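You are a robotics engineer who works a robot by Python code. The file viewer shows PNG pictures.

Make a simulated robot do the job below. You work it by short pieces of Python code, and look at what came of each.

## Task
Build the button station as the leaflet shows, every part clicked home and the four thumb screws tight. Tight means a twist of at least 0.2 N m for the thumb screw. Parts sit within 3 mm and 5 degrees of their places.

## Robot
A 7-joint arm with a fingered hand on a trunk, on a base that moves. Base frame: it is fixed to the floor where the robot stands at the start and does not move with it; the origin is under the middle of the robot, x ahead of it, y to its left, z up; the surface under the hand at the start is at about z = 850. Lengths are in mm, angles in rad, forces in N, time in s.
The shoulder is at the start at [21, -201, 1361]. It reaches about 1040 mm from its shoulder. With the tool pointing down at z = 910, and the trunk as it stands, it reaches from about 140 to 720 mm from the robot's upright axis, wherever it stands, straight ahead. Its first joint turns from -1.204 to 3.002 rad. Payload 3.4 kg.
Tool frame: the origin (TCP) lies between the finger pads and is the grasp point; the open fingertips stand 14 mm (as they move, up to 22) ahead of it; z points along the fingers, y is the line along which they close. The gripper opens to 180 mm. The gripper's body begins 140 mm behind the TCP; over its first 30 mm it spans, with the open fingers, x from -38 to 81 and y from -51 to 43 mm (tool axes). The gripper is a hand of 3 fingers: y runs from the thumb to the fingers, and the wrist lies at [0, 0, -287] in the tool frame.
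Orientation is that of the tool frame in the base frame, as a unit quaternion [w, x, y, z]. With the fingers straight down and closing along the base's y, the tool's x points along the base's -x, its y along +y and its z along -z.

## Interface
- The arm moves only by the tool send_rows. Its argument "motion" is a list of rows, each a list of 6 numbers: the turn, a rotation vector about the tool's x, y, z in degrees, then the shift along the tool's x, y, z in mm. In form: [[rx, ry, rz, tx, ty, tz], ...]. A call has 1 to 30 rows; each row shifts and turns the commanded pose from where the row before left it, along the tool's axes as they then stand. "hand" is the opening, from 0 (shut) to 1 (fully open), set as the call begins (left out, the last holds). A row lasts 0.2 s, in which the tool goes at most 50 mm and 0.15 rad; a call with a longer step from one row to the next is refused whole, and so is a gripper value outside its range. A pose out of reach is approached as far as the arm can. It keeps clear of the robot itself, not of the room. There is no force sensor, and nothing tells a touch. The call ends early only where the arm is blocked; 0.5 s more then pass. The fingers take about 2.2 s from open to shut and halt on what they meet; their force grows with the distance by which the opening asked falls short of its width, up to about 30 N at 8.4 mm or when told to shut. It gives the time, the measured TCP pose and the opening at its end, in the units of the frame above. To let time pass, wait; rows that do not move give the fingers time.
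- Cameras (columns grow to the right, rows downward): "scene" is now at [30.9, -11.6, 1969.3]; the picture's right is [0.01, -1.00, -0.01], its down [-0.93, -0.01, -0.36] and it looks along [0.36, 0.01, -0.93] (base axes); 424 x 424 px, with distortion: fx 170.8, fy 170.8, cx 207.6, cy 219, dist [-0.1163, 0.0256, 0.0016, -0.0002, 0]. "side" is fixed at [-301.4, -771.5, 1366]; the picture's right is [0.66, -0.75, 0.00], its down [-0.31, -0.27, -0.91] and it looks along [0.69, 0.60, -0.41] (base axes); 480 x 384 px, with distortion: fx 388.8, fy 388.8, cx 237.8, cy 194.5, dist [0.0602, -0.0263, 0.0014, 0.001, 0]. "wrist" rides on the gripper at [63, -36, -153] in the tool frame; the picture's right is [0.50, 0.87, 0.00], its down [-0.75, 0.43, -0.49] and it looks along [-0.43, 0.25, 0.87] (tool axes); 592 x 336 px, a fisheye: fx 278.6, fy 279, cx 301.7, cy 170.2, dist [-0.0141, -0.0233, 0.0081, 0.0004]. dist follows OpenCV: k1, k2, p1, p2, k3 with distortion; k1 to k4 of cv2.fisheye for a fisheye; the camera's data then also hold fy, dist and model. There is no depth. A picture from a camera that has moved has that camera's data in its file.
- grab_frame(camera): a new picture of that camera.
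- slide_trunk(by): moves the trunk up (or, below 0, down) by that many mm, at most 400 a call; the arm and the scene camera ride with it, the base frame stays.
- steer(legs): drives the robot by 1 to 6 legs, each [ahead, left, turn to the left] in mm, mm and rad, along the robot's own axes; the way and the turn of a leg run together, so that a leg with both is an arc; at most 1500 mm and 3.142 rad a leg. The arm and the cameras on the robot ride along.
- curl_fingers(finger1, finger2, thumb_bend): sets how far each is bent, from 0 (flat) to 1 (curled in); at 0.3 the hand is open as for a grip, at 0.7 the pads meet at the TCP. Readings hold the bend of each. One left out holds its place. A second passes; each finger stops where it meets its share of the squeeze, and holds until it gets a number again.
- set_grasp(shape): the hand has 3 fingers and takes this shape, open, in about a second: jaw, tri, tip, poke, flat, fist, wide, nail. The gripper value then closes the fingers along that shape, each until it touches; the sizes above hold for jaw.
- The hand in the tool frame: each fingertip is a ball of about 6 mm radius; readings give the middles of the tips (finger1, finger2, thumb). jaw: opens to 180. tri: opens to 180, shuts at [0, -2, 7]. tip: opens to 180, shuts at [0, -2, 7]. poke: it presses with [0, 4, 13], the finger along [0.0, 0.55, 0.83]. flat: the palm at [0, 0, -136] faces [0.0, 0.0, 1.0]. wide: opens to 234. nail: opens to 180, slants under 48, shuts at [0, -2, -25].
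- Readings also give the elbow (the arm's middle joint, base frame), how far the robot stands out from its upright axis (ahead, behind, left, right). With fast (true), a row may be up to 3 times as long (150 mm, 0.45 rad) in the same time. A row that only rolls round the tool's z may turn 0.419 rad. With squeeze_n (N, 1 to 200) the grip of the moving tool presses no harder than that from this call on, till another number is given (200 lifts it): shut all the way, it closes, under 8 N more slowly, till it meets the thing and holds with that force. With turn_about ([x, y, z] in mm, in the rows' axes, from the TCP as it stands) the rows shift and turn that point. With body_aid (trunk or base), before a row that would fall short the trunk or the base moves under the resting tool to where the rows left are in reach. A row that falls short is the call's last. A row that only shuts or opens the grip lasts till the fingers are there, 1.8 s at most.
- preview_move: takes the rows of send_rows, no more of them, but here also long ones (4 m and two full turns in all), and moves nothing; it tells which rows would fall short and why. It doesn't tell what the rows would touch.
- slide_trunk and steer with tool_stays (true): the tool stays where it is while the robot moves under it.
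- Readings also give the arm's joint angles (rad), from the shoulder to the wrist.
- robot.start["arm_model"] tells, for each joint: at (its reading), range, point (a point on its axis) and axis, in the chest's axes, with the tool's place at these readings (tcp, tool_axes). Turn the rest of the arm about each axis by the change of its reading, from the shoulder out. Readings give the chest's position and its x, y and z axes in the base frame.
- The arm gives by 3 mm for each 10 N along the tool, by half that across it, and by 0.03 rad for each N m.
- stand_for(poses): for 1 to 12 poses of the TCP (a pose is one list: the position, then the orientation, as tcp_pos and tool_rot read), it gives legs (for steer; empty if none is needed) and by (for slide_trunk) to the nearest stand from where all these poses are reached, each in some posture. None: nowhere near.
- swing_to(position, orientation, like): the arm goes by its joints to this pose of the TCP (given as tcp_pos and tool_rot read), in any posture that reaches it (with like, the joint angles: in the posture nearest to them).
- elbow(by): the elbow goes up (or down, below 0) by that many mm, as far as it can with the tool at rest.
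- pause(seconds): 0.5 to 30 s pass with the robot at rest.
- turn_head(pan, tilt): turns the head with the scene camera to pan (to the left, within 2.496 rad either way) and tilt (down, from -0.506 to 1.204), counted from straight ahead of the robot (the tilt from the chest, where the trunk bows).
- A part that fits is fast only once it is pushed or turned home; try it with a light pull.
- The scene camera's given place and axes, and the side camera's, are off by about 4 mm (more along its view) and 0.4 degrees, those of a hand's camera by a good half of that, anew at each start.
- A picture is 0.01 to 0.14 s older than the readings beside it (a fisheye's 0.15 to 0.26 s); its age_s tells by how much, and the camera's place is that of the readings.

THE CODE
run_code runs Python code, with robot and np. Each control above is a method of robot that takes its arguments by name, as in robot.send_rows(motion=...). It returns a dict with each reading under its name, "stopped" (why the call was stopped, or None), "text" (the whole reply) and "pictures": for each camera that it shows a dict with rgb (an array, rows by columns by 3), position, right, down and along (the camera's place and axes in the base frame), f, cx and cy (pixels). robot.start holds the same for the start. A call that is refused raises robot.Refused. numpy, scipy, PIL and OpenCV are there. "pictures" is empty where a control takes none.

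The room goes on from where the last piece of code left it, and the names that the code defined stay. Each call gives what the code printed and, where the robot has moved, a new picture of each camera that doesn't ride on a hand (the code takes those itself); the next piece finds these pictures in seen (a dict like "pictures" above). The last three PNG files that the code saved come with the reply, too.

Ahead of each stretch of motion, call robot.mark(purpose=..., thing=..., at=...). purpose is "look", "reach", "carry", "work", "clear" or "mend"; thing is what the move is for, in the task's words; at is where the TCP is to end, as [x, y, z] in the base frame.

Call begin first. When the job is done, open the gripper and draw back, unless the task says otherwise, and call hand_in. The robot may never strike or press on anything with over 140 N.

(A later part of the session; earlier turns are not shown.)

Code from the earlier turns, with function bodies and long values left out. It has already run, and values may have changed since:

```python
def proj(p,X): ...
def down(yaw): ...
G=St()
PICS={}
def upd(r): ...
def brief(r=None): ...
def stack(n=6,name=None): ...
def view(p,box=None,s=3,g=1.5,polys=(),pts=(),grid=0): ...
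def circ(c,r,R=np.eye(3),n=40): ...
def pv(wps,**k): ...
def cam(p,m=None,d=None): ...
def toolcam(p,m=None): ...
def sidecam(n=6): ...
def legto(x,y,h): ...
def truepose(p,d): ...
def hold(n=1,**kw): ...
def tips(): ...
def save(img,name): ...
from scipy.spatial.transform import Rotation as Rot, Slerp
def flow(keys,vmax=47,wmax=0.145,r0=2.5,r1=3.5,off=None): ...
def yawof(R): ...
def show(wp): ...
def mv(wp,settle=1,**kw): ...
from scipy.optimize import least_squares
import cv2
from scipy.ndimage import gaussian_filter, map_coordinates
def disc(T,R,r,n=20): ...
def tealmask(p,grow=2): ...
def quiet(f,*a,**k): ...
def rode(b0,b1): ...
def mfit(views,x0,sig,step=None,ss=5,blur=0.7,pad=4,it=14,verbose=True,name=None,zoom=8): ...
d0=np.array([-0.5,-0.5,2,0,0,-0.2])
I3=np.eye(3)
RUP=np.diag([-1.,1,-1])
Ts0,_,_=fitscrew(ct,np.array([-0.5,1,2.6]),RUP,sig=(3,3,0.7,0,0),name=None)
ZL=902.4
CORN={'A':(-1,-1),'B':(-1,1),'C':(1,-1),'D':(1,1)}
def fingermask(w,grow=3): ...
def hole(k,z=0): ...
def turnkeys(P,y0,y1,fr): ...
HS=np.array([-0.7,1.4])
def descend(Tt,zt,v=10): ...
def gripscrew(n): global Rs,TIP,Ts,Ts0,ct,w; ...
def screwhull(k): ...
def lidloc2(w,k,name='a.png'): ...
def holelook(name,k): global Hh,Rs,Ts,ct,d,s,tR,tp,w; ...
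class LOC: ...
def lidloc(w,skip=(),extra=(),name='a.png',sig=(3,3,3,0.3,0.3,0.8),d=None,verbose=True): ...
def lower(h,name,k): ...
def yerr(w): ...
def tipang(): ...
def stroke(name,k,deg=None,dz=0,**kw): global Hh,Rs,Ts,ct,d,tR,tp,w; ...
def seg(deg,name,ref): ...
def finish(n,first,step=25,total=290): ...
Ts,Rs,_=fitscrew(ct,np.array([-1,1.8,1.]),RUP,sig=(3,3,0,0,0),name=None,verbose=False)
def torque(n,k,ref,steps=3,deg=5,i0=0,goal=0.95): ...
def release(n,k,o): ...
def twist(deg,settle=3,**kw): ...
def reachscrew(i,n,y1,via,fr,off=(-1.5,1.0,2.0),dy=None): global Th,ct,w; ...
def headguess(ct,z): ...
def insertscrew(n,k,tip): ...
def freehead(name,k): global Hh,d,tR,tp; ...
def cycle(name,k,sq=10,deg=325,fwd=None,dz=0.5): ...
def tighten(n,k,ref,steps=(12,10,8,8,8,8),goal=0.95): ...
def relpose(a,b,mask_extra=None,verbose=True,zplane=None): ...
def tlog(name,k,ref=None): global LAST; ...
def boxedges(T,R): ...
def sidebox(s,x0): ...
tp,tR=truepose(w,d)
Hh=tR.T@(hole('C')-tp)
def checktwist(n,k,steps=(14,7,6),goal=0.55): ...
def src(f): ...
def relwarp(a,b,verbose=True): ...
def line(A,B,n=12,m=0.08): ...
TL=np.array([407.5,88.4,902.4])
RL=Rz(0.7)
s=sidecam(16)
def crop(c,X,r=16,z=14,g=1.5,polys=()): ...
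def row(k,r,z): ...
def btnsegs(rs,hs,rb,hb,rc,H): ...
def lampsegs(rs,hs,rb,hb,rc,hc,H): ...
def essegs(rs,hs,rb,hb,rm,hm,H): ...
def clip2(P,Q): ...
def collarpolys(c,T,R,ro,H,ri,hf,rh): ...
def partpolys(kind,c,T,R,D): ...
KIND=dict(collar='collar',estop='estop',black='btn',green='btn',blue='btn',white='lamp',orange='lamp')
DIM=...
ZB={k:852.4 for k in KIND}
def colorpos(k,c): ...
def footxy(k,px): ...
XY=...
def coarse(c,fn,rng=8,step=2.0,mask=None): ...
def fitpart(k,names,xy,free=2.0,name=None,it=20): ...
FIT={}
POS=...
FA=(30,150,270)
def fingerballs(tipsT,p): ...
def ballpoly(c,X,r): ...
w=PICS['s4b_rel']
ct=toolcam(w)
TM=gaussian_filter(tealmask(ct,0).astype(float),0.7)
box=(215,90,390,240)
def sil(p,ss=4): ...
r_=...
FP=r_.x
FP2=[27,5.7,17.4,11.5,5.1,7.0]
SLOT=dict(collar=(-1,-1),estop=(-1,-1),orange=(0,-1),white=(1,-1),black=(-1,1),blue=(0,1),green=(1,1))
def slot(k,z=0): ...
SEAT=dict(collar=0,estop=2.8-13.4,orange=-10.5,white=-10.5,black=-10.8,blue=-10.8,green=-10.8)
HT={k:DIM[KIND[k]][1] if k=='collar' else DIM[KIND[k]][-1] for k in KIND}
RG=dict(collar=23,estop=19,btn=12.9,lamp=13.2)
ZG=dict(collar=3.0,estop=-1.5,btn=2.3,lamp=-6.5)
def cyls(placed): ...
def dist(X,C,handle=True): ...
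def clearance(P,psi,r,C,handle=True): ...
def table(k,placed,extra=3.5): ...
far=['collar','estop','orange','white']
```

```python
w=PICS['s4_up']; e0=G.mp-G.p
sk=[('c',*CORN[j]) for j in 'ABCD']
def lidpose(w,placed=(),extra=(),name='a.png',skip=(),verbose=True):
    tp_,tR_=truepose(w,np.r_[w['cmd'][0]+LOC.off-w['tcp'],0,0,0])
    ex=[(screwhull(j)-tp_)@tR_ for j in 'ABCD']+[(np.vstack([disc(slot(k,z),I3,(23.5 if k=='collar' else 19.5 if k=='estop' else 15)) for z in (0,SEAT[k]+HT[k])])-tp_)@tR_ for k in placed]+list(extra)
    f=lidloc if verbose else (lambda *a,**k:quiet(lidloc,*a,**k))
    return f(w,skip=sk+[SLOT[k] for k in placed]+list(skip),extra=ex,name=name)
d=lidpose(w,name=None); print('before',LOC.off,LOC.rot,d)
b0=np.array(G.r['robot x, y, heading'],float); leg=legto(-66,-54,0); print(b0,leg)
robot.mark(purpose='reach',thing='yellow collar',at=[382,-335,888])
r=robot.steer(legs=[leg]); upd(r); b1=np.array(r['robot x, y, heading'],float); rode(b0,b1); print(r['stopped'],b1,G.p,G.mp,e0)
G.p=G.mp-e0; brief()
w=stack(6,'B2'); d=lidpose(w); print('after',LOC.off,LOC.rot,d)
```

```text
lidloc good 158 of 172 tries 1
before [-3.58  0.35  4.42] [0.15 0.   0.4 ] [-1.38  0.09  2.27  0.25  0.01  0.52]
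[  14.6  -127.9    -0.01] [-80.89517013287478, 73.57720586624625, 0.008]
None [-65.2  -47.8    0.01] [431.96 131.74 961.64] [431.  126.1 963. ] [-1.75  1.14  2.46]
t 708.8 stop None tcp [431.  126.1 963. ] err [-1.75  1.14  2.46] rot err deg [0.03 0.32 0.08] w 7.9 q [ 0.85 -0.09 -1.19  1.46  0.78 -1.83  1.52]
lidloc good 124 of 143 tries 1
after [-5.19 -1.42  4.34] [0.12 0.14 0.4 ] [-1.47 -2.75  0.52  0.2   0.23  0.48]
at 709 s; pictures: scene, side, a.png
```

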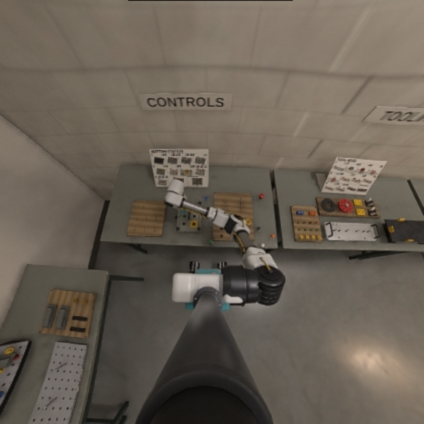

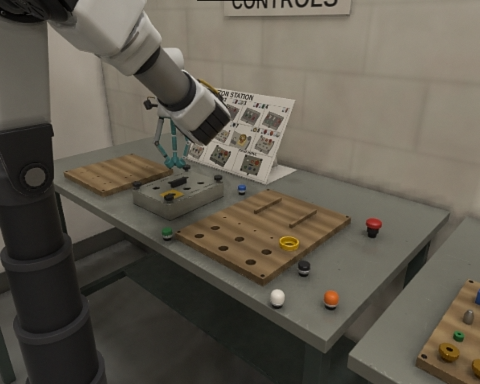

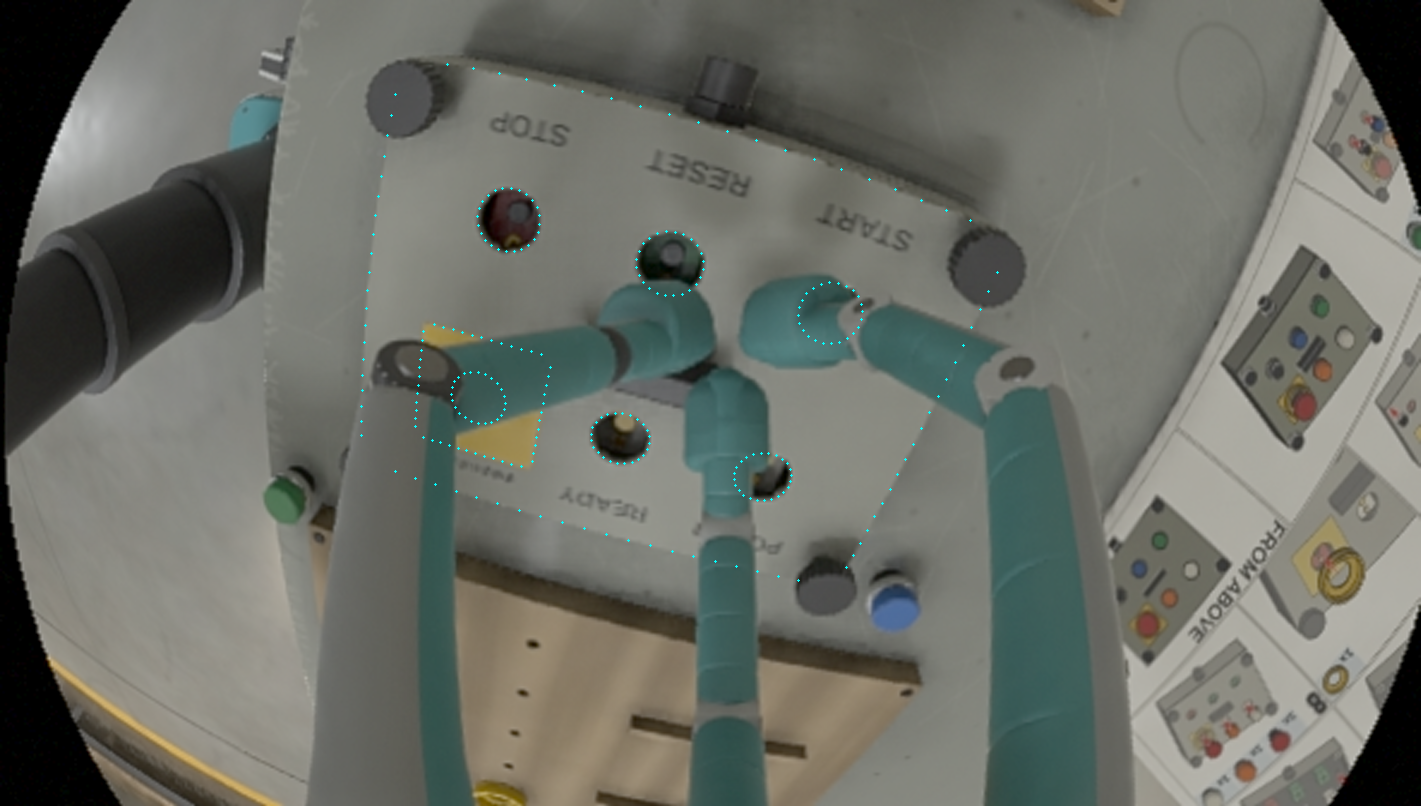

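```python
OFF=np.array([-4.2,-0.6,3.2])     # picture minus command, free hand
def pmask(ct,k,grow=2):
    I=ct['rgb'].astype(float); r,g,b=I[...,0],I[...,1],I[...,2]
    m=(g>r*1.22+3)&(b>r*1.18+3)&(b>g*0.78)&(b<g*1.22+2)
    m=cv2.morphologyEx(m.astype(np.uint8),cv2.MORPH_OPEN,np.ones((3,3),np.uint8))
    return cv2.dilate(m,np.ones((2*grow+1,2*grow+1),np.uint8))>0
def fittool(ct,k,top,R0=None,sig=(3,3,1.2,0,0),free=0,rng=0,name='c.png',mask=None,verbose=True):
    """top: centre of the part's top in the tool frame"""
    kind=KIND[k]; D0=np.array(DIM[kind],float); R0=RUP if R0 is None else R0; top=np.array(top,float); m=pmask(ct,k) if mask is None else mask
    if rng: top=top+np.r_[coarse(ct,lambda a,b:partpolys(kind,ct,top+[a,b,0]-R0[:,2]*HT[k],R0,D0),rng=rng,mask=m),0]
    def pose(x): return top+x[:3],R0@Rot.from_rotvec([x[3],x[4],0],degrees=True).as_matrix()
    def f(x):
        T,R=pose(x); D=D0+x[5:]; return partpolys(kind,ct,T-R[:,2]*(D[1] if kind=='collar' else D[-1]),R,D)
    x=mfit([(ct,f,m)],np.zeros(5+len(D0)),list(sig)+list(np.ones(len(D0))*free),step=[.4,.4,.8,1.5,1.5]+[.4]*len(D0),name=name,verbose=False,blur=0.6)
    T,R=pose(x)
    if verbose: print(k,'top in tool',T.round(2),'axis',R[:,2].round(3),'dims',(D0+x[5:]).round(1) if np.any(free) else '')
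    return T,R
def outline(ct,k,T,R):
    kind=KIND[k]; D=DIM[kind]; F=T-R[:,2]*HT[k]
    rings=dict(collar=lambda:[(0,D[0]),(D[1],D[0]),(D[1],D[2]),(D[3],D[4])],estop=lambda:[(D[3],D[4]),(D[5],D[4]),(0,D[0])],btn=lambda:[(0,D[0]),(D[3],D[2]),(D[5],D[4])],lamp=lambda:[(0,D[0]),(D[3],D[2]),(D[5],D[4])])[kind]()
    return [circ(F+R[:,2]*z,r,R) for z,r in rings]
def reachpart(k,psi,via,fr,up0=None,thing=None,hover=24.,wide=12):
    global w,ct,Th
    R1=down(psi); zt=ZG[KIND[k]]+hover; p1=np.r_[POS[k],ZB[k]+HT[k]]-R1@np.r_[HS,zt]-OFF
    y0=yawof(G.R); y0=psi+((y0-psi+180)%360-180)
    P=[G.p]+([G.p+[0,0,up0]] if up0 else [])+via+[p1+[0,0,10],p1]
    wp=flow(turnkeys(P,y0,psi,fr),vmax=46,wmax=0.147); t=pv(wp,v=50,w=0.15)
    if 'every row' not in t: return
    robot.mark(purpose='reach',thing=thing,at=[round(float(a)) for a in p1-[0,0,hover]])
    mv(wp,settle=2,hand=(2*RG[KIND[k]]+wide)/180); tips()
    w=stack(6,k+'_hover'); ct=toolcam(w); save(view(w,s=2.4),'a.png')
    Th,R=fittool(ct,k,np.r_[HS,zt],rng=8)
    save(view(ct,(230,65,380,215),s=6,g=1.6,polys=outline(ct,k,Th,R)),'b.png')
print(HS,RUP)
reachpart('collar',-80,[np.array([412,-110,958.])],(0,0.5,1,1),thing='yellow collar')
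```

```text
[-0.7  1.4] [[-1.  0.  0.]
 [ 0.  1.  0.]
 [ 0.  0. -1.]]
14 every row is in reach
fingertips at the last pose, as now bent (base frame): [[386.0, -324.0, 904.0], [389.0, -342.0, 905.0], [372.0, -335.0, 905.0]]
t 712.7 stop None tcp [ 383.3 -334.3  910.7] err [-1.4   0.15  2.1 ] rot err deg [-0.19  0.31 -0.02] w 57.1 q [ 0.72  1.04 -1.2   2.07  1.03 -1.44  0.81]
t 712.7 w 57.1 tips [[30.0, 17.1, 8.0], [-30.7, 18.9, 6.8], [0.4, -35.8, 7.2]]
collar top in tool [-1.7   0.95 28.76] axis [ 0.  0. -1.] dims
at 713 s; pictures: scene, side, a.png, c.png, b.png
```

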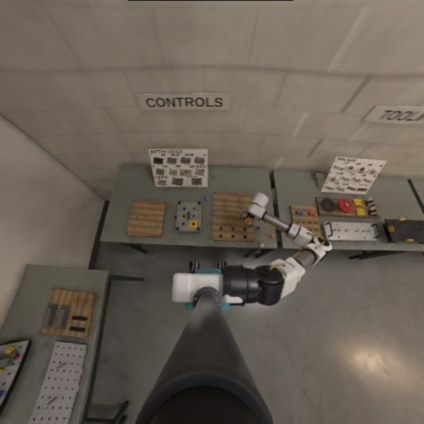

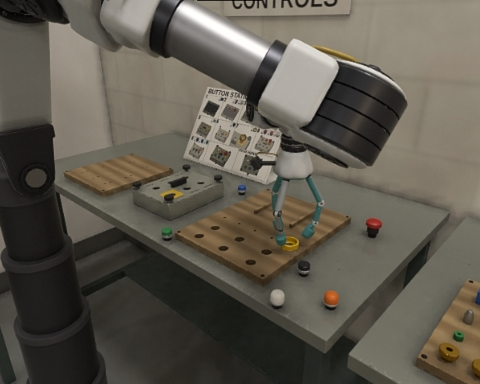

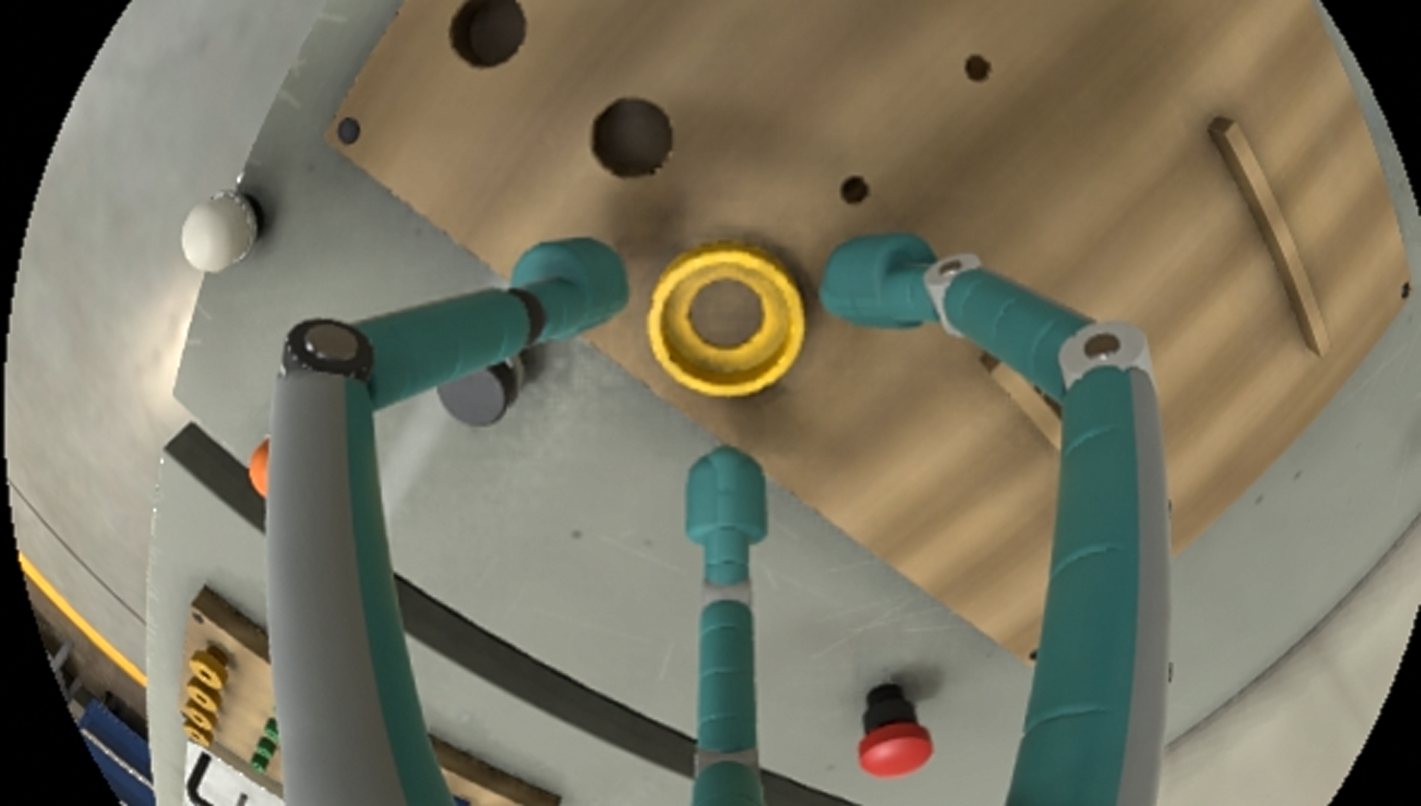

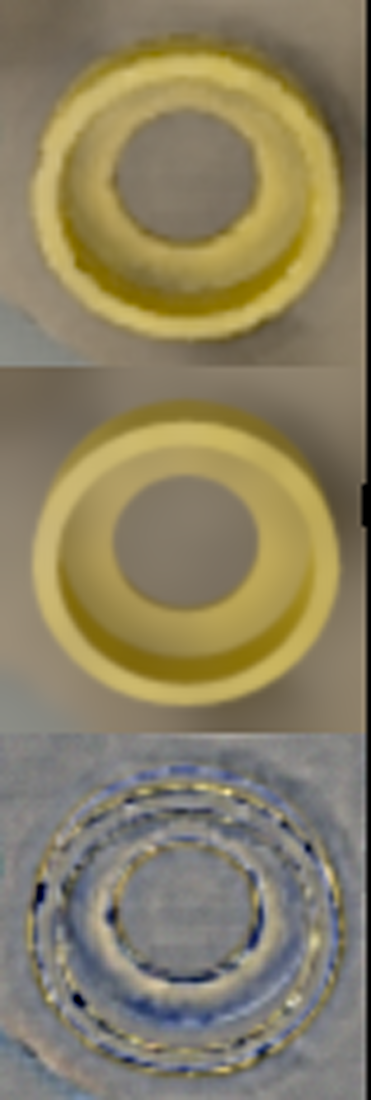

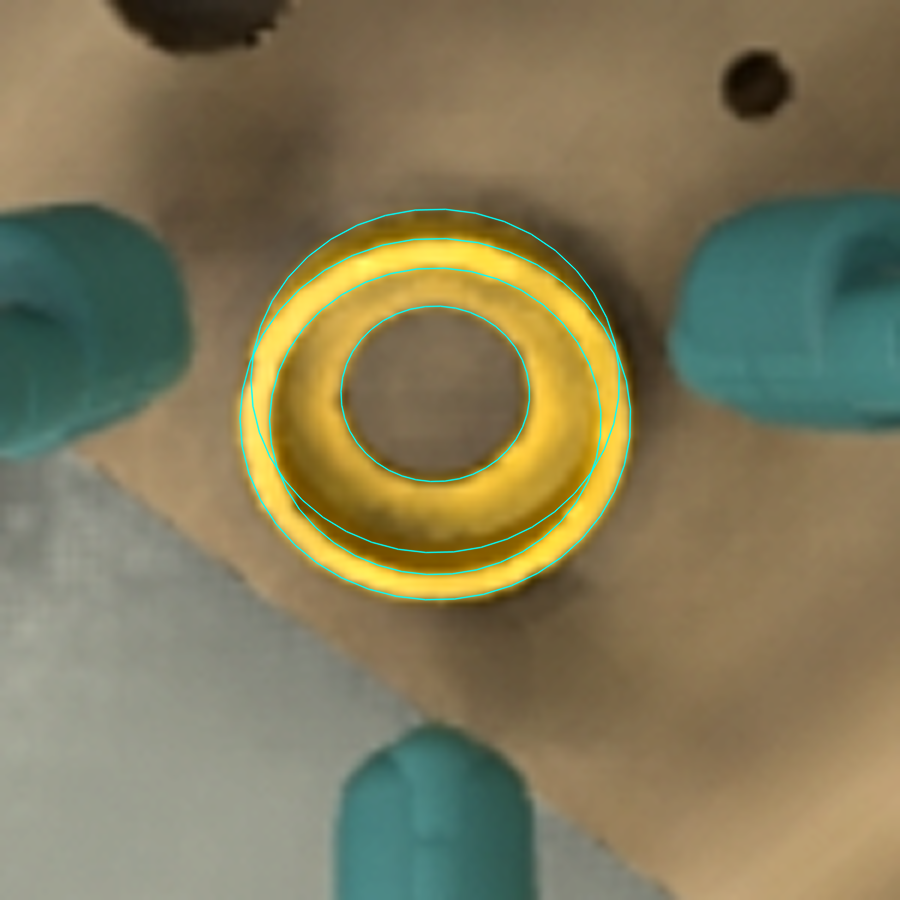

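```python
def onray(ct,T,z):
    v=T-ct['position']; return ct['position']+v*(z-ct['position'][2])/v[2]
def grippart(k,Th,sq=7,tol=1.6,zt=None,under=10):
    global w,ct,Ts,Ts0,Rs
    zt=ZG[KIND[k]] if zt is None else zt
    dl=G.R@np.array([Th[0]-HS[0],Th[1]-HS[1],Th[2]-zt]); p1=G.p+dl
    wp=flow([(G.p.copy(),G.R.copy()),(np.r_[p1[:2],G.p[2]+0.35*dl[2]],G.R.copy()),(p1,G.R.copy())],vmax=10,r0=1.5,r1=2.5); mv(wp,settle=1)
    w=stack(6,k+'_pre'); ct=toolcam(w); Ts0,Rs=fittool(ct,k,np.r_[HS,zt],rng=3,name=None)
    ok=np.linalg.norm(Ts0[:2]-HS)<tol and abs(Ts0[2]-zt)<2.2; Ts=Ts0
    if ok:
        hold(1,hand=(2*RG[KIND[k]]-under)/180,squeeze_n=sq); tips()
        w=stack(6,k+'_grip'); ct=toolcam(w); Ts,Rs=fittool(ct,k,Ts0,sig=(3,3,0.4,3,3))
    save(view(ct,(225,80,385,230),s=6,g=1.6,polys=outline(ct,k,Ts,Rs)),'a.png'); return ok
Th=onray(ct,Th,28.0); print(Th)
grippart('collar',Th)
```

```text
[-1.44  0.8  28.  ]
t 714.1 stop None tcp [ 382.3 -334.2  886.4] err [-1.93  1.08  2.8 ] rot err deg [-0.19  0.31  0.07] w 57.1 q [ 0.69  1.02 -1.22  2.03  1.   -1.41  0.81]
collar top in tool [-3.    1.22  6.33] axis [ 0.  0. -1.] dims
at 714 s; pictures: scene, side, a.png
```

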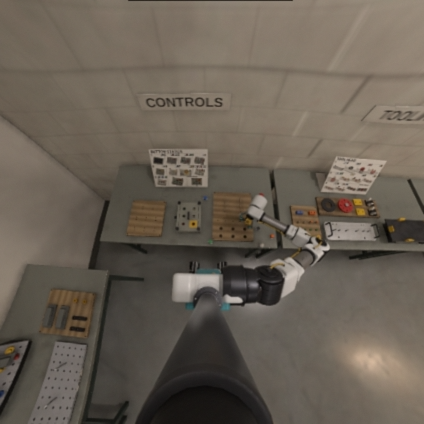

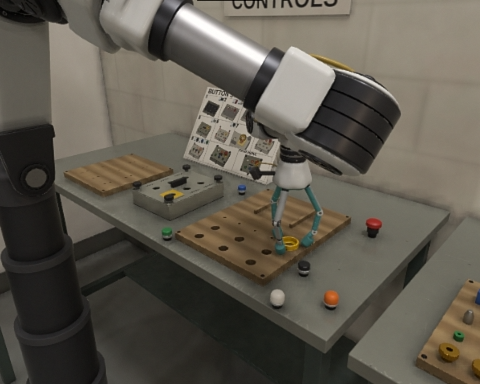

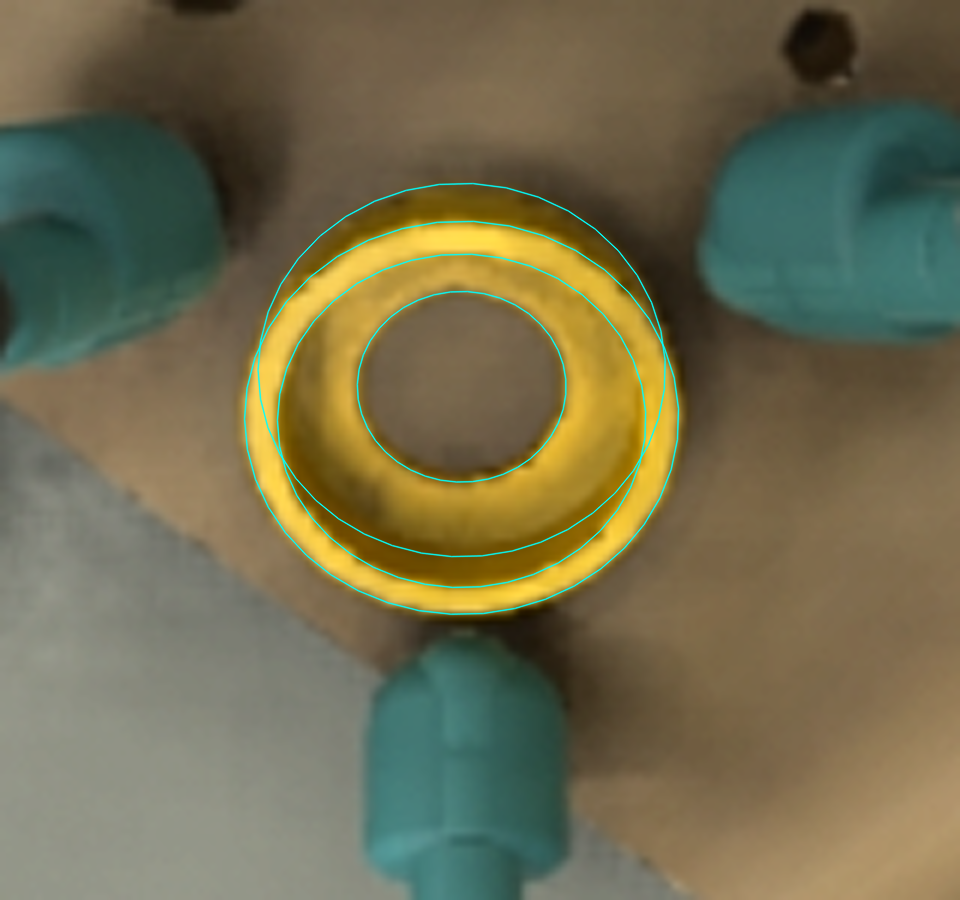

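```python
T_=onray(ct,Ts0,5.0); dl=G.R@np.array([T_[0]-HS[0],T_[1]-HS[1],2.0])
mv([(G.p+dl,G.R.copy())],settle=1)
hold(1,hand=36/180,squeeze_n=7); tips()
k='collar'; w=stack(6,k+'_grip'); ct=toolcam(w); Ts,Rs=fittool(ct,k,np.r_[HS,3.0],sig=(3,3,1.0,3,3),rng=3)
def tipcentre(t):
    t=np.array(t)[:,:2]; A=2*(t[1:]-t[0]); c=np.linalg.solve(A,(t[1:]**2).sum(1)-(t[0]**2).sum()); return c,np.linalg.norm(t[0]-c)-6
print(tipcentre(w['tips']),tipcentre(G.r['fingertips']))
save(view(ct,(225,80,385,230),s=6,g=1.6,polys=outline(ct,k,Ts,Rs)),'a.png')
s=sidecam(); save(view(s,(255,205,325,265),s=14),'b.png')
```

```text
t 714.8 stop None tcp [ 382.1 -336.6  885.7] err [-1.95  0.5   4.1 ] rot err deg [-0.1   0.24  0.07] w 57.5 q [ 0.69  1.02 -1.21  2.02  1.   -1.4   0.8 ]
t 715.7 w 44.1 tips [[23.1, 13.3, 6.8], [-22.2, 13.0, 5.6], [0.2, -26.3, 6.3]]
collar top in tool [-1.35  0.66  1.56] axis [-0.  0. -1.] dims 
(array([ 0.54, -0.07]), np.float64(20.228296861814837)) (array([ 0.54, -0.07]), np.float64(20.228296861814837))
at 716 s; pictures: scene, side, c.png, a.png, b.png
```

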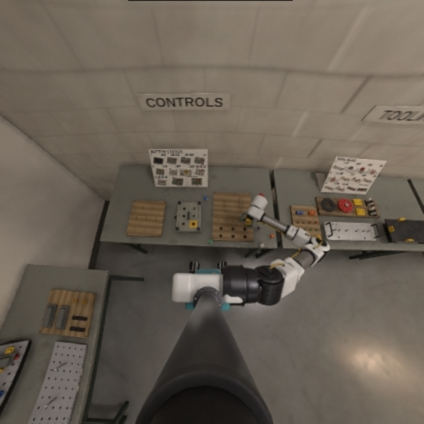

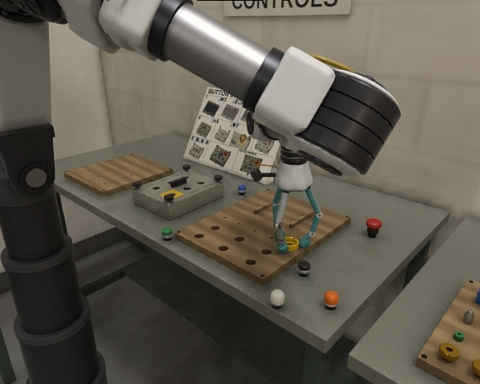

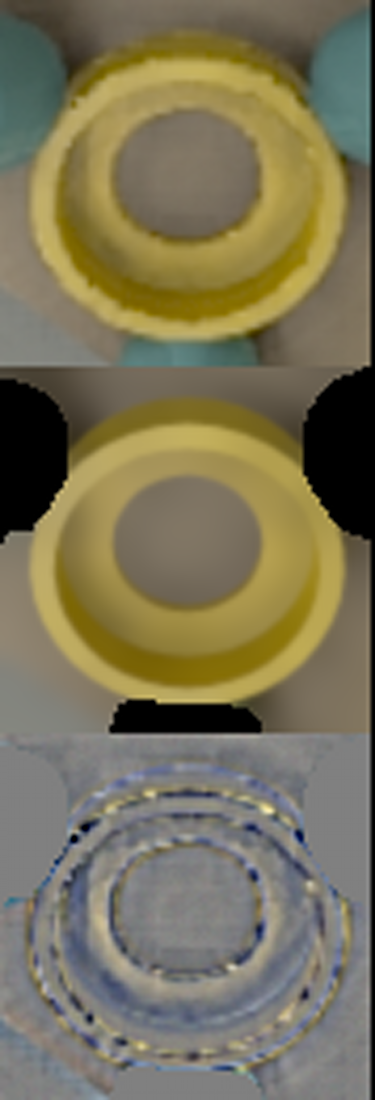

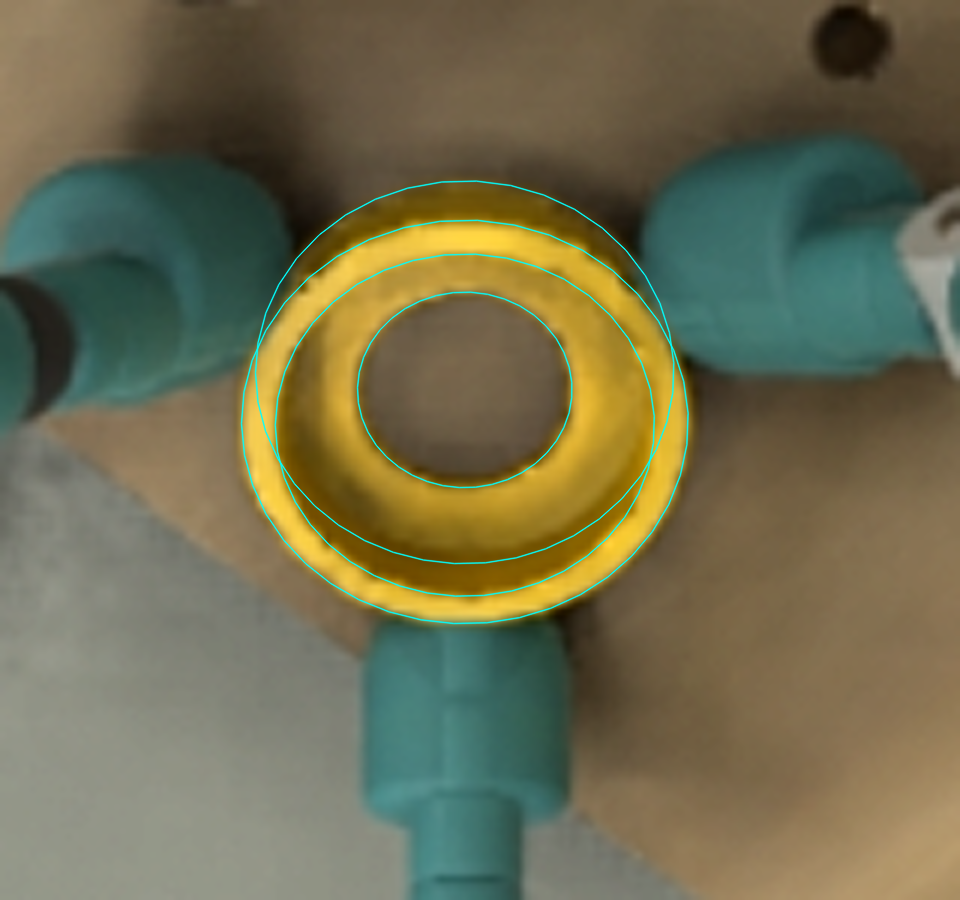

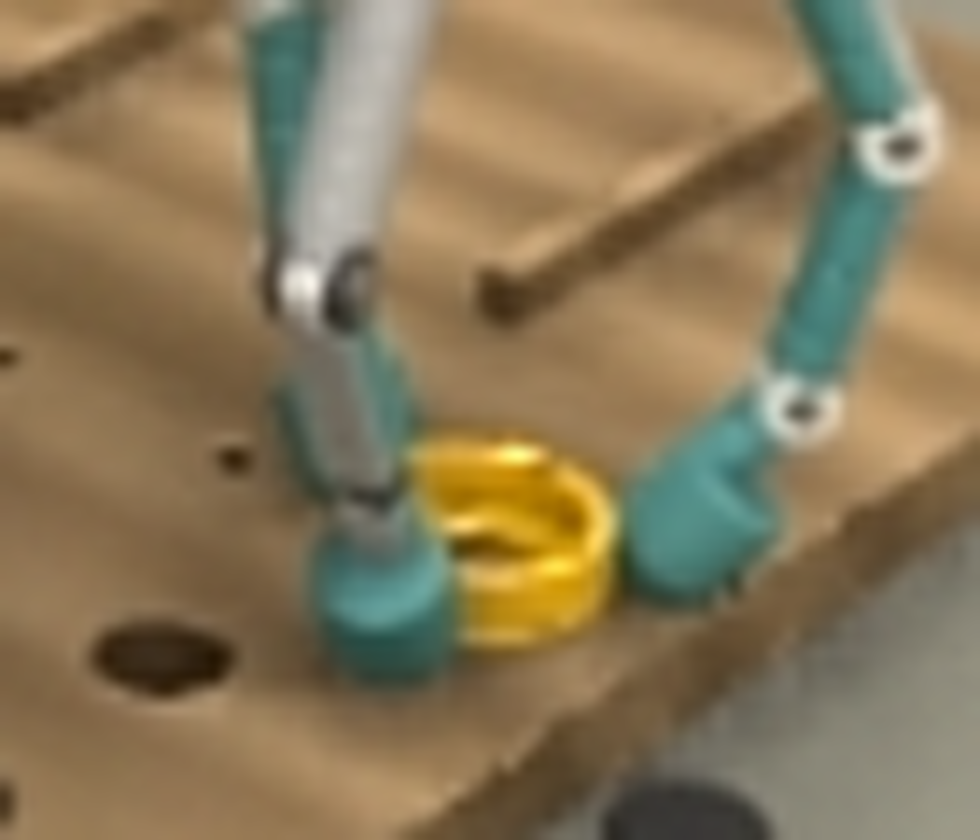

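```python
PLACED=[]
def heldhull(k,T,R):
    D=DIM[KIND[k]]; r=dict(collar=23.5,estop=19.5,btn=15,lamp=15)[KIND[k]]
    return np.vstack([disc(T,R,r if KIND[k] in('collar','estop') else 13),disc(T-R[:,2]*HT[k]*(1 if k=='collar' else 0.6),R,r),disc(T-R[:,2]*HT[k],R,r if k=='collar' else 11.5)])
def slotlook(k,n,refit=True,skipown=False,show=True):
    global w,ct,Ts,Rs,d,tp,tR,Hh,FOOT,s
    w=stack(6,n); ct=toolcam(w)
    if refit: Ts,Rs=fittool(ct,k,Ts,R0=Rs,sig=(2,2,0.3,2,2),name=None)
    d=lidpose(w,[j for j in PLACED],extra=[heldhull(k,Ts,Rs)],name='a.png' if show else None,skip=[SLOT[k]] if skipown else []); tp,tR=truepose(w,d)
    Hh=tR.T@(slot(k)-tp); FOOT=Ts-Rs[:,2]*HT[k]
    print(n,'pic-cmd',(tp-G.p).round(2),'hole in tool',Hh.round(2),'foot',FOOT.round(2),'foot above lid',round(Hh[2]-FOOT[2],2),'xy err',(Hh-FOOT)[:2].round(2))
    save(view(ct,(225,75,385,225),s=6,g=1.6,polys=outline(ct,k,Ts,Rs)+[(circ(Hh,11.35),(255,0,255))]),'b.png')
def carrypart(k,psi,via,fr,thing,above=6.,up0=28,drop=22):
    R1=down(psi); p1=slot(k,above)-R1@(Ts-Rs[:,2]*HT[k])-OFF; y0=yawof(G.R); y0=psi+((y0-psi+180)%360-180)
    wp=flow(turnkeys([G.p,G.p+[0,0,up0]]+via+[p1+[0,0,drop],p1],y0,psi,fr),vmax=46,wmax=0.147,r0=3); t=pv(wp,v=50,w=0.15)
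    if 'every row' not in t: return
    robot.mark(purpose='carry',thing=thing,at=[round(float(a)) for a in slot(k,SEAT[k]+HT[k]+Ts[2])])
    show(wp[-6:]); mv(wp,settle=2); tips(); LOC.off=OFF.copy(); slotlook(k,k+'_c1')
R1=down(-80); p1=slot('collar',6)-R1@(Ts-Rs[:,2]*13)-OFF
wp=flow(turnkeys([G.p,G.p+[0,0,28],np.array([374,-140,958.]),p1+[0,0,24],p1],-80,-80,(0,0,0.5,1,1)),vmax=46,wmax=0.147,r0=3)
C=cyls([])
print([round(min(clearance(p+OFF,-80,23,C),min(dist(p+OFF+R1@X,C) for X in heldhull('collar',Ts,Rs))),1) for p,R in wp]); show(wp)
```

```text
[np.float64(297.6), np.float64(297.9), np.float64(271.6), np.float64(234.0), np.float64(195.9), np.float64(158.7), np.float64(122.7), np.float64(87.7), np.float64(58.7), np.float64(28.6), np.float64(15.7), np.float64(16.4), np.float64(7.5), np.float64(6.4)]
[ 384. -337.  889.] -80.0 0.0
[ 384. -337.  910.] -80.0 0.0
[ 383. -308.  928.] -80.0 0.0
[ 381. -268.  940.] -80.0 0.0
[ 379. -226.  949.] -80.0 0.0
[ 377. -185.  955.] -80.0 0.0
[ 374. -142.  958.] -80.0 0.0
[ 371. -100.  957.] -80.0 0.0
[366. -58. 956.] -80.0 0.0
[362. -16. 954.] -80.0 0.0
[357.  25. 951.] -80.0 0.0
[353.  53. 944.] -80.0 0.0
[353.  53. 926.] -80.0 0.0
[353.  53. 920.] -80.0 0.0
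at 716 s; pictures: none, as the robot has not moved
```

```python
def carrypart(k,psi,via,fr,thing,above=6.,up0=28,drop=24,go_=True):
    R1=down(psi); p1=slot(k,above)-R1@(Ts-Rs[:,2]*HT[k])-OFF; y0=yawof(G.R); y0=psi+((y0-psi+180)%360-180)
    wp=flow(turnkeys([G.p,G.p+[0,0,up0]]+via+[p1+[0,0,drop],p1],y0,psi,fr),vmax=46,wmax=0.147,r0=3.5,r1=5); t=pv(wp,v=50,w=0.15)
    C=cyls(PLACED); cl=[round(float(min(clearance(p+OFF,yawof(R),RG[KIND[k]],C),min(dist(p+OFF+R@X,C) for X in heldhull(k,Ts,Rs))))) for p,R in wp]; print('clearance',cl[-10:])
    if 'every row' not in t or not go_: show(wp); return
    robot.mark(purpose='carry',thing=thing,at=[round(float(a)) for a in slot(k,SEAT[k]+HT[k]+Ts[2])])
    mv(wp,settle=2); tips(); LOC.off=OFF.copy(); slotlook(k,k+'_c1')
carrypart('collar',-80,[np.array([374,-140,958.])],(0,0,0.5,1,1),'yellow collar')
```

```text
15 every row is in reach
fingertips at the last pose, as now bent (base frame): [[359.0, 79.0, 916.0], [367.0, 34.0, 917.0], [325.0, 49.0, 917.0]]
clearance [168, 132, 96, 65, 35, 17, 15, 12, 7, 6]
t 719.3 stop None tcp [350.7  55.7 923.9] err [-2.79  2.22  4.14] rot err deg [-0.01  0.16 -0.1 ] w 43.6 q [ 0.88  0.2  -1.45  1.85  0.91 -1.71  1.39]
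t 719.3 w 43.6 tips [[21.9, 13.7, 7.0], [-22.2, 13.0, 5.6], [0.2, -26.3, 6.3]]
collar top in tool [-1.73  1.39  1.97] axis [-0.01  0.01 -1.  ] dims 
lidloc good 88 of 142 tries 7
collar_c1 pic-cmd [-4.59  1.02  6.78] hole in tool [-2.99  0.82 24.14] foot [-1.66  1.31 14.97] foot above lid 9.18 xy err [-1.33 -0.49]
at 719 s; pictures: scene, side, a.png, b.png
```

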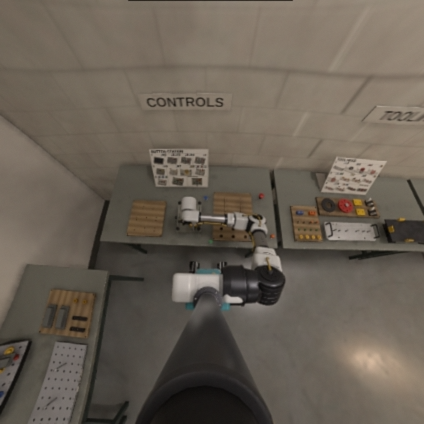

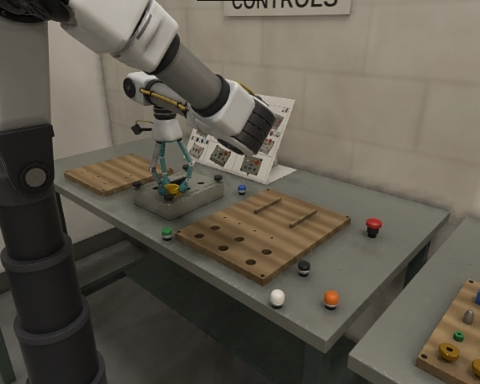

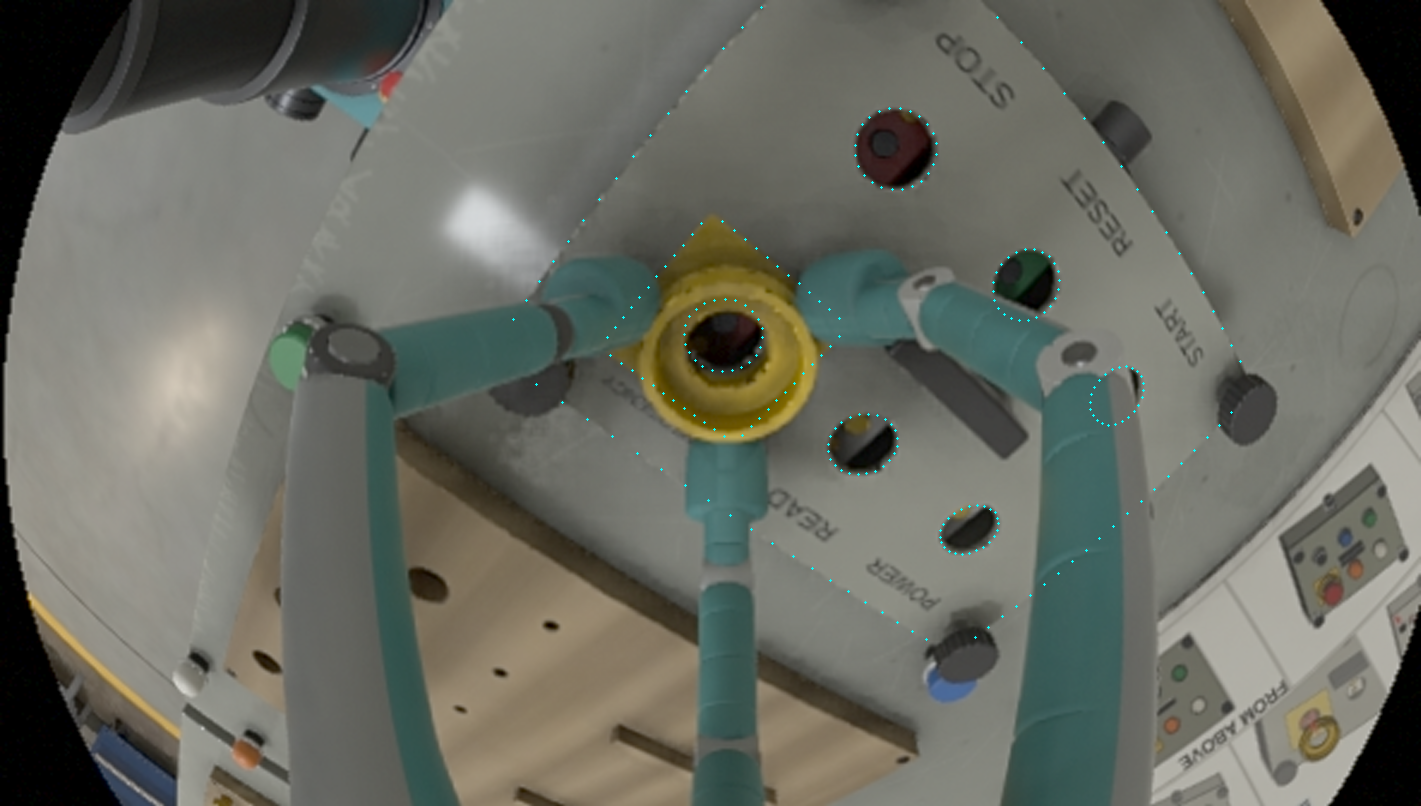

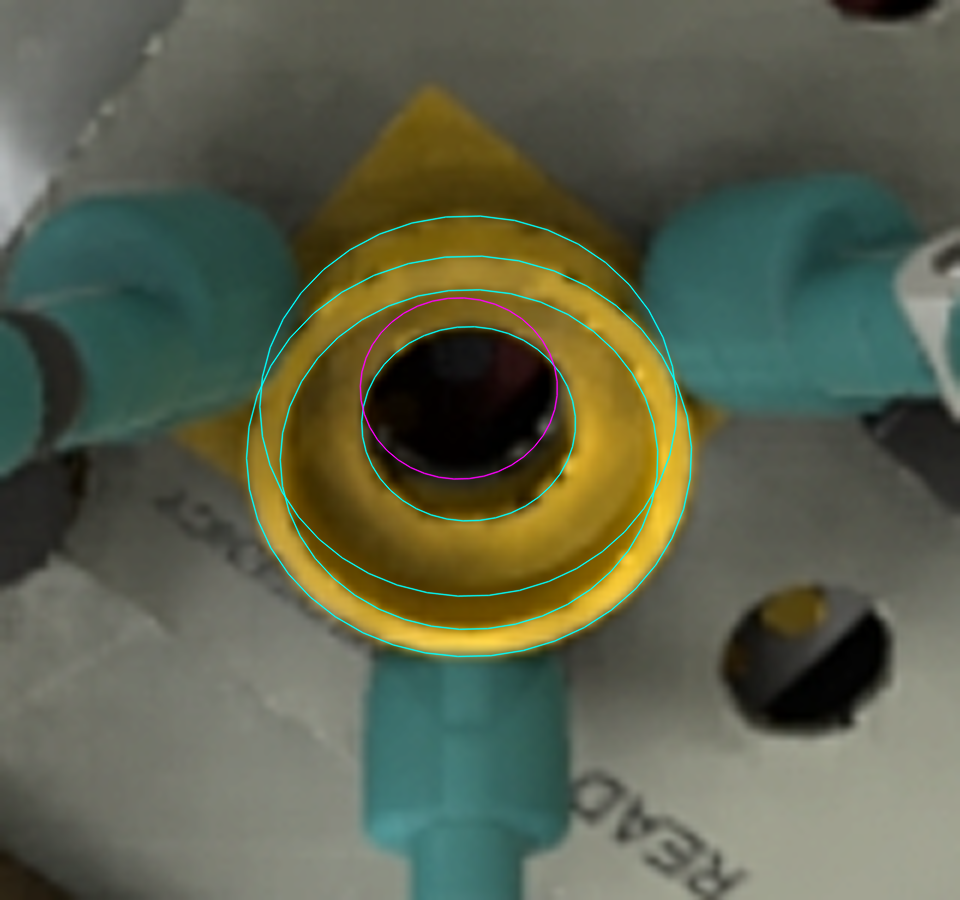

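```python
def slotmove(dz,gain=1.0,settle=2,fr=(0.25,0.65,0.9,1)):
    e=(Hh-FOOT)[:2]*gain; dl=G.R@np.r_[e,0]; xy=G.p[:2]+dl[:2]; z0=G.p[2]
    mv([(np.r_[xy,z0-dz*f],G.R.copy()) for f in fr],settle=settle)
slotmove(8.0); slotlook('collar','collar_c2')
```

```text
t 720.5 stop None tcp [349.8  53.  916.3] err [-3.44  0.91  4.54] rot err deg [-0.01  0.16 -0.1 ] w 42.3 q [ 0.87  0.2  -1.46  1.84  0.9  -1.7   1.38]
collar top in tool [-1.59  1.02  2.21] axis [-0.01  0.   -1.  ] dims 
lidloc good 90 of 150 tries 7
collar_c2 pic-cmd [-5.37 -0.54  5.67] hole in tool [-0.28  2.3  15.03] foot [-1.46  1.02 15.21] foot above lid -0.18 xy err [1.18 1.28]
at 721 s; pictures: scene, side, a.png, b.png
```

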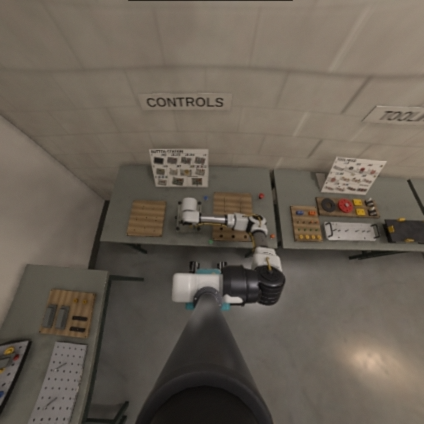

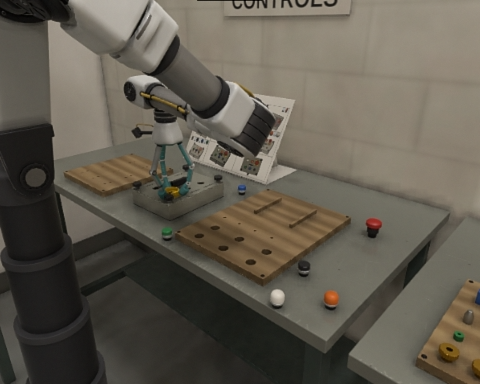

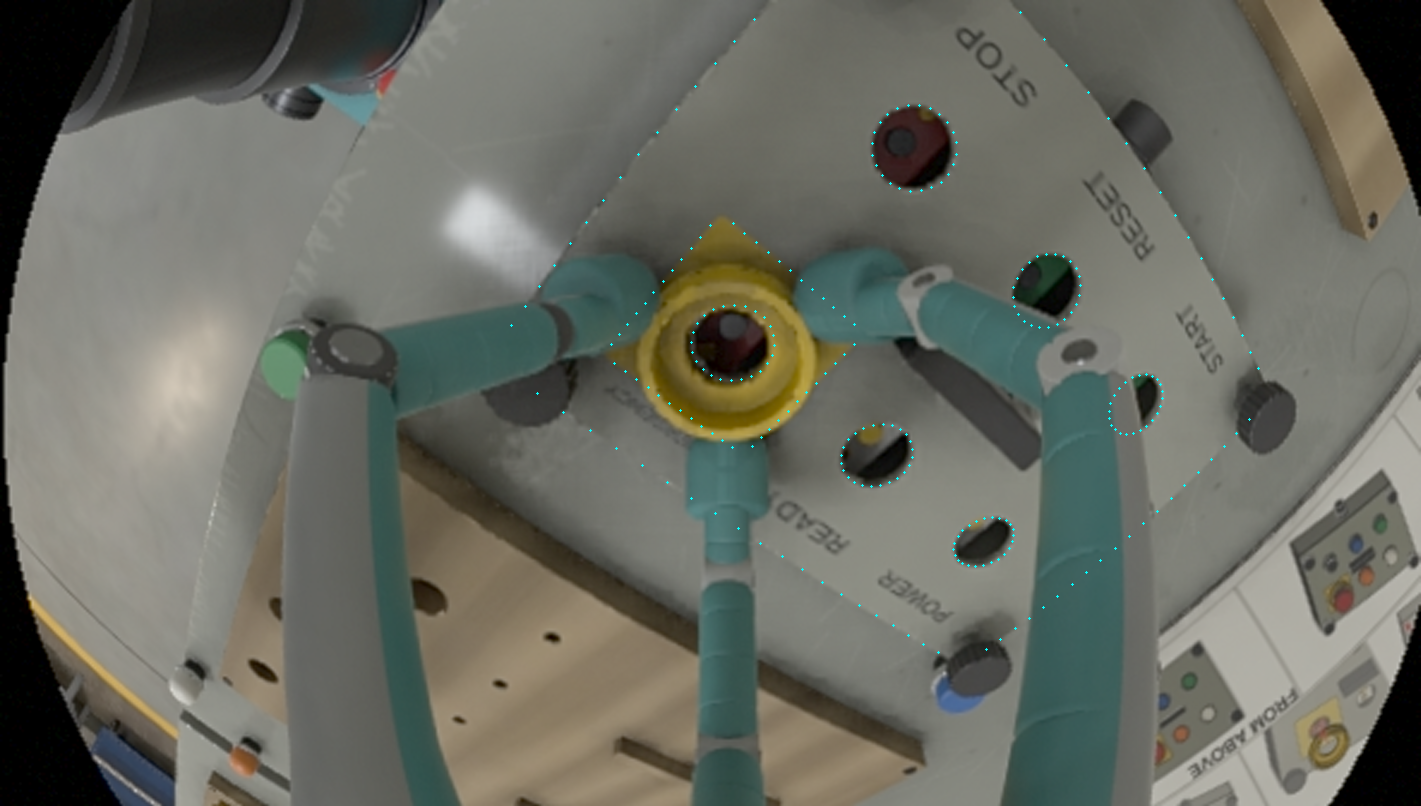

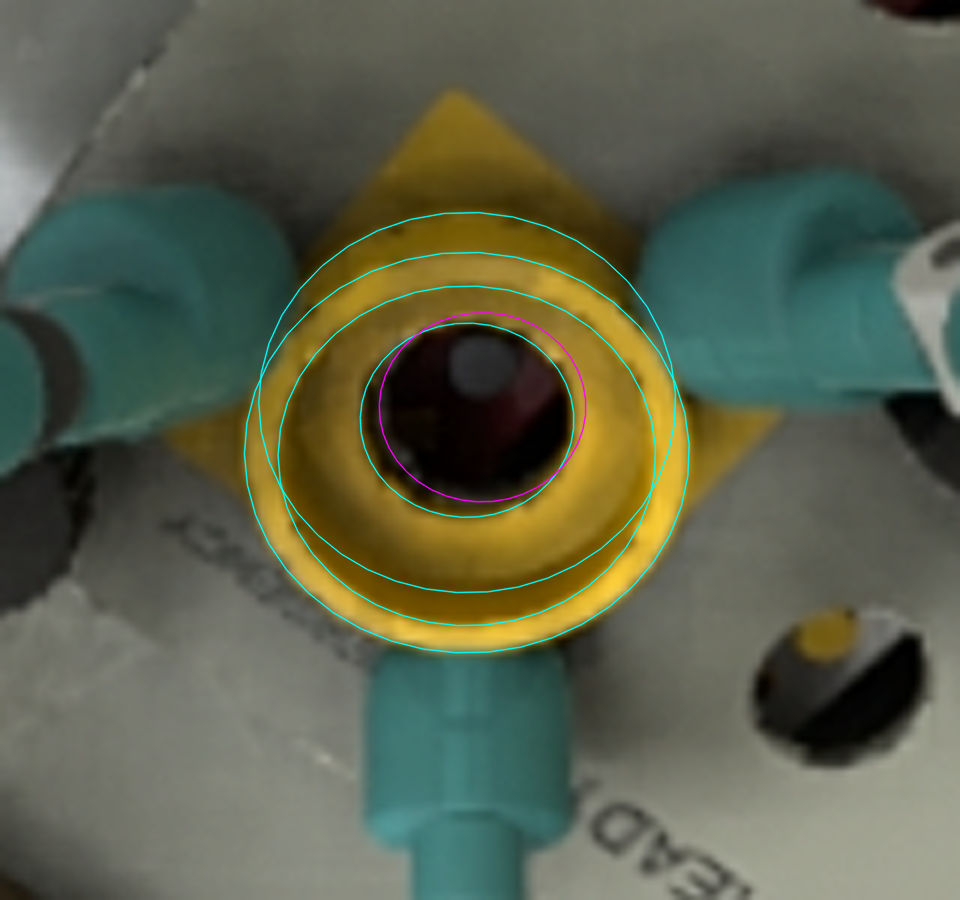

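```python
slotmove(0.0,gain=0.9,fr=(1,),settle=2); slotlook('collar','collar_c3')
```

```text
t 721.3 stop None tcp [350.4  56.  914.9] err [-3.79  2.66  3.14] rot err deg [-0.01  0.16 -0.1 ] w 42.3 q [ 0.88  0.2  -1.46  1.83  0.9  -1.7   1.38]
collar top in tool [-1.58  1.01  2.23] axis [-0.01 -0.   -1.  ] dims 
lidloc good 87 of 149 tries 7
collar_c3 pic-cmd [-5.23 -0.25  5.61] hole in tool [-1.56  0.94 14.98] foot [-1.43  1.01 15.23] foot above lid -0.25 xy err [-0.13 -0.07]
at 721 s; pictures: scene, side, a.png, b.png
```

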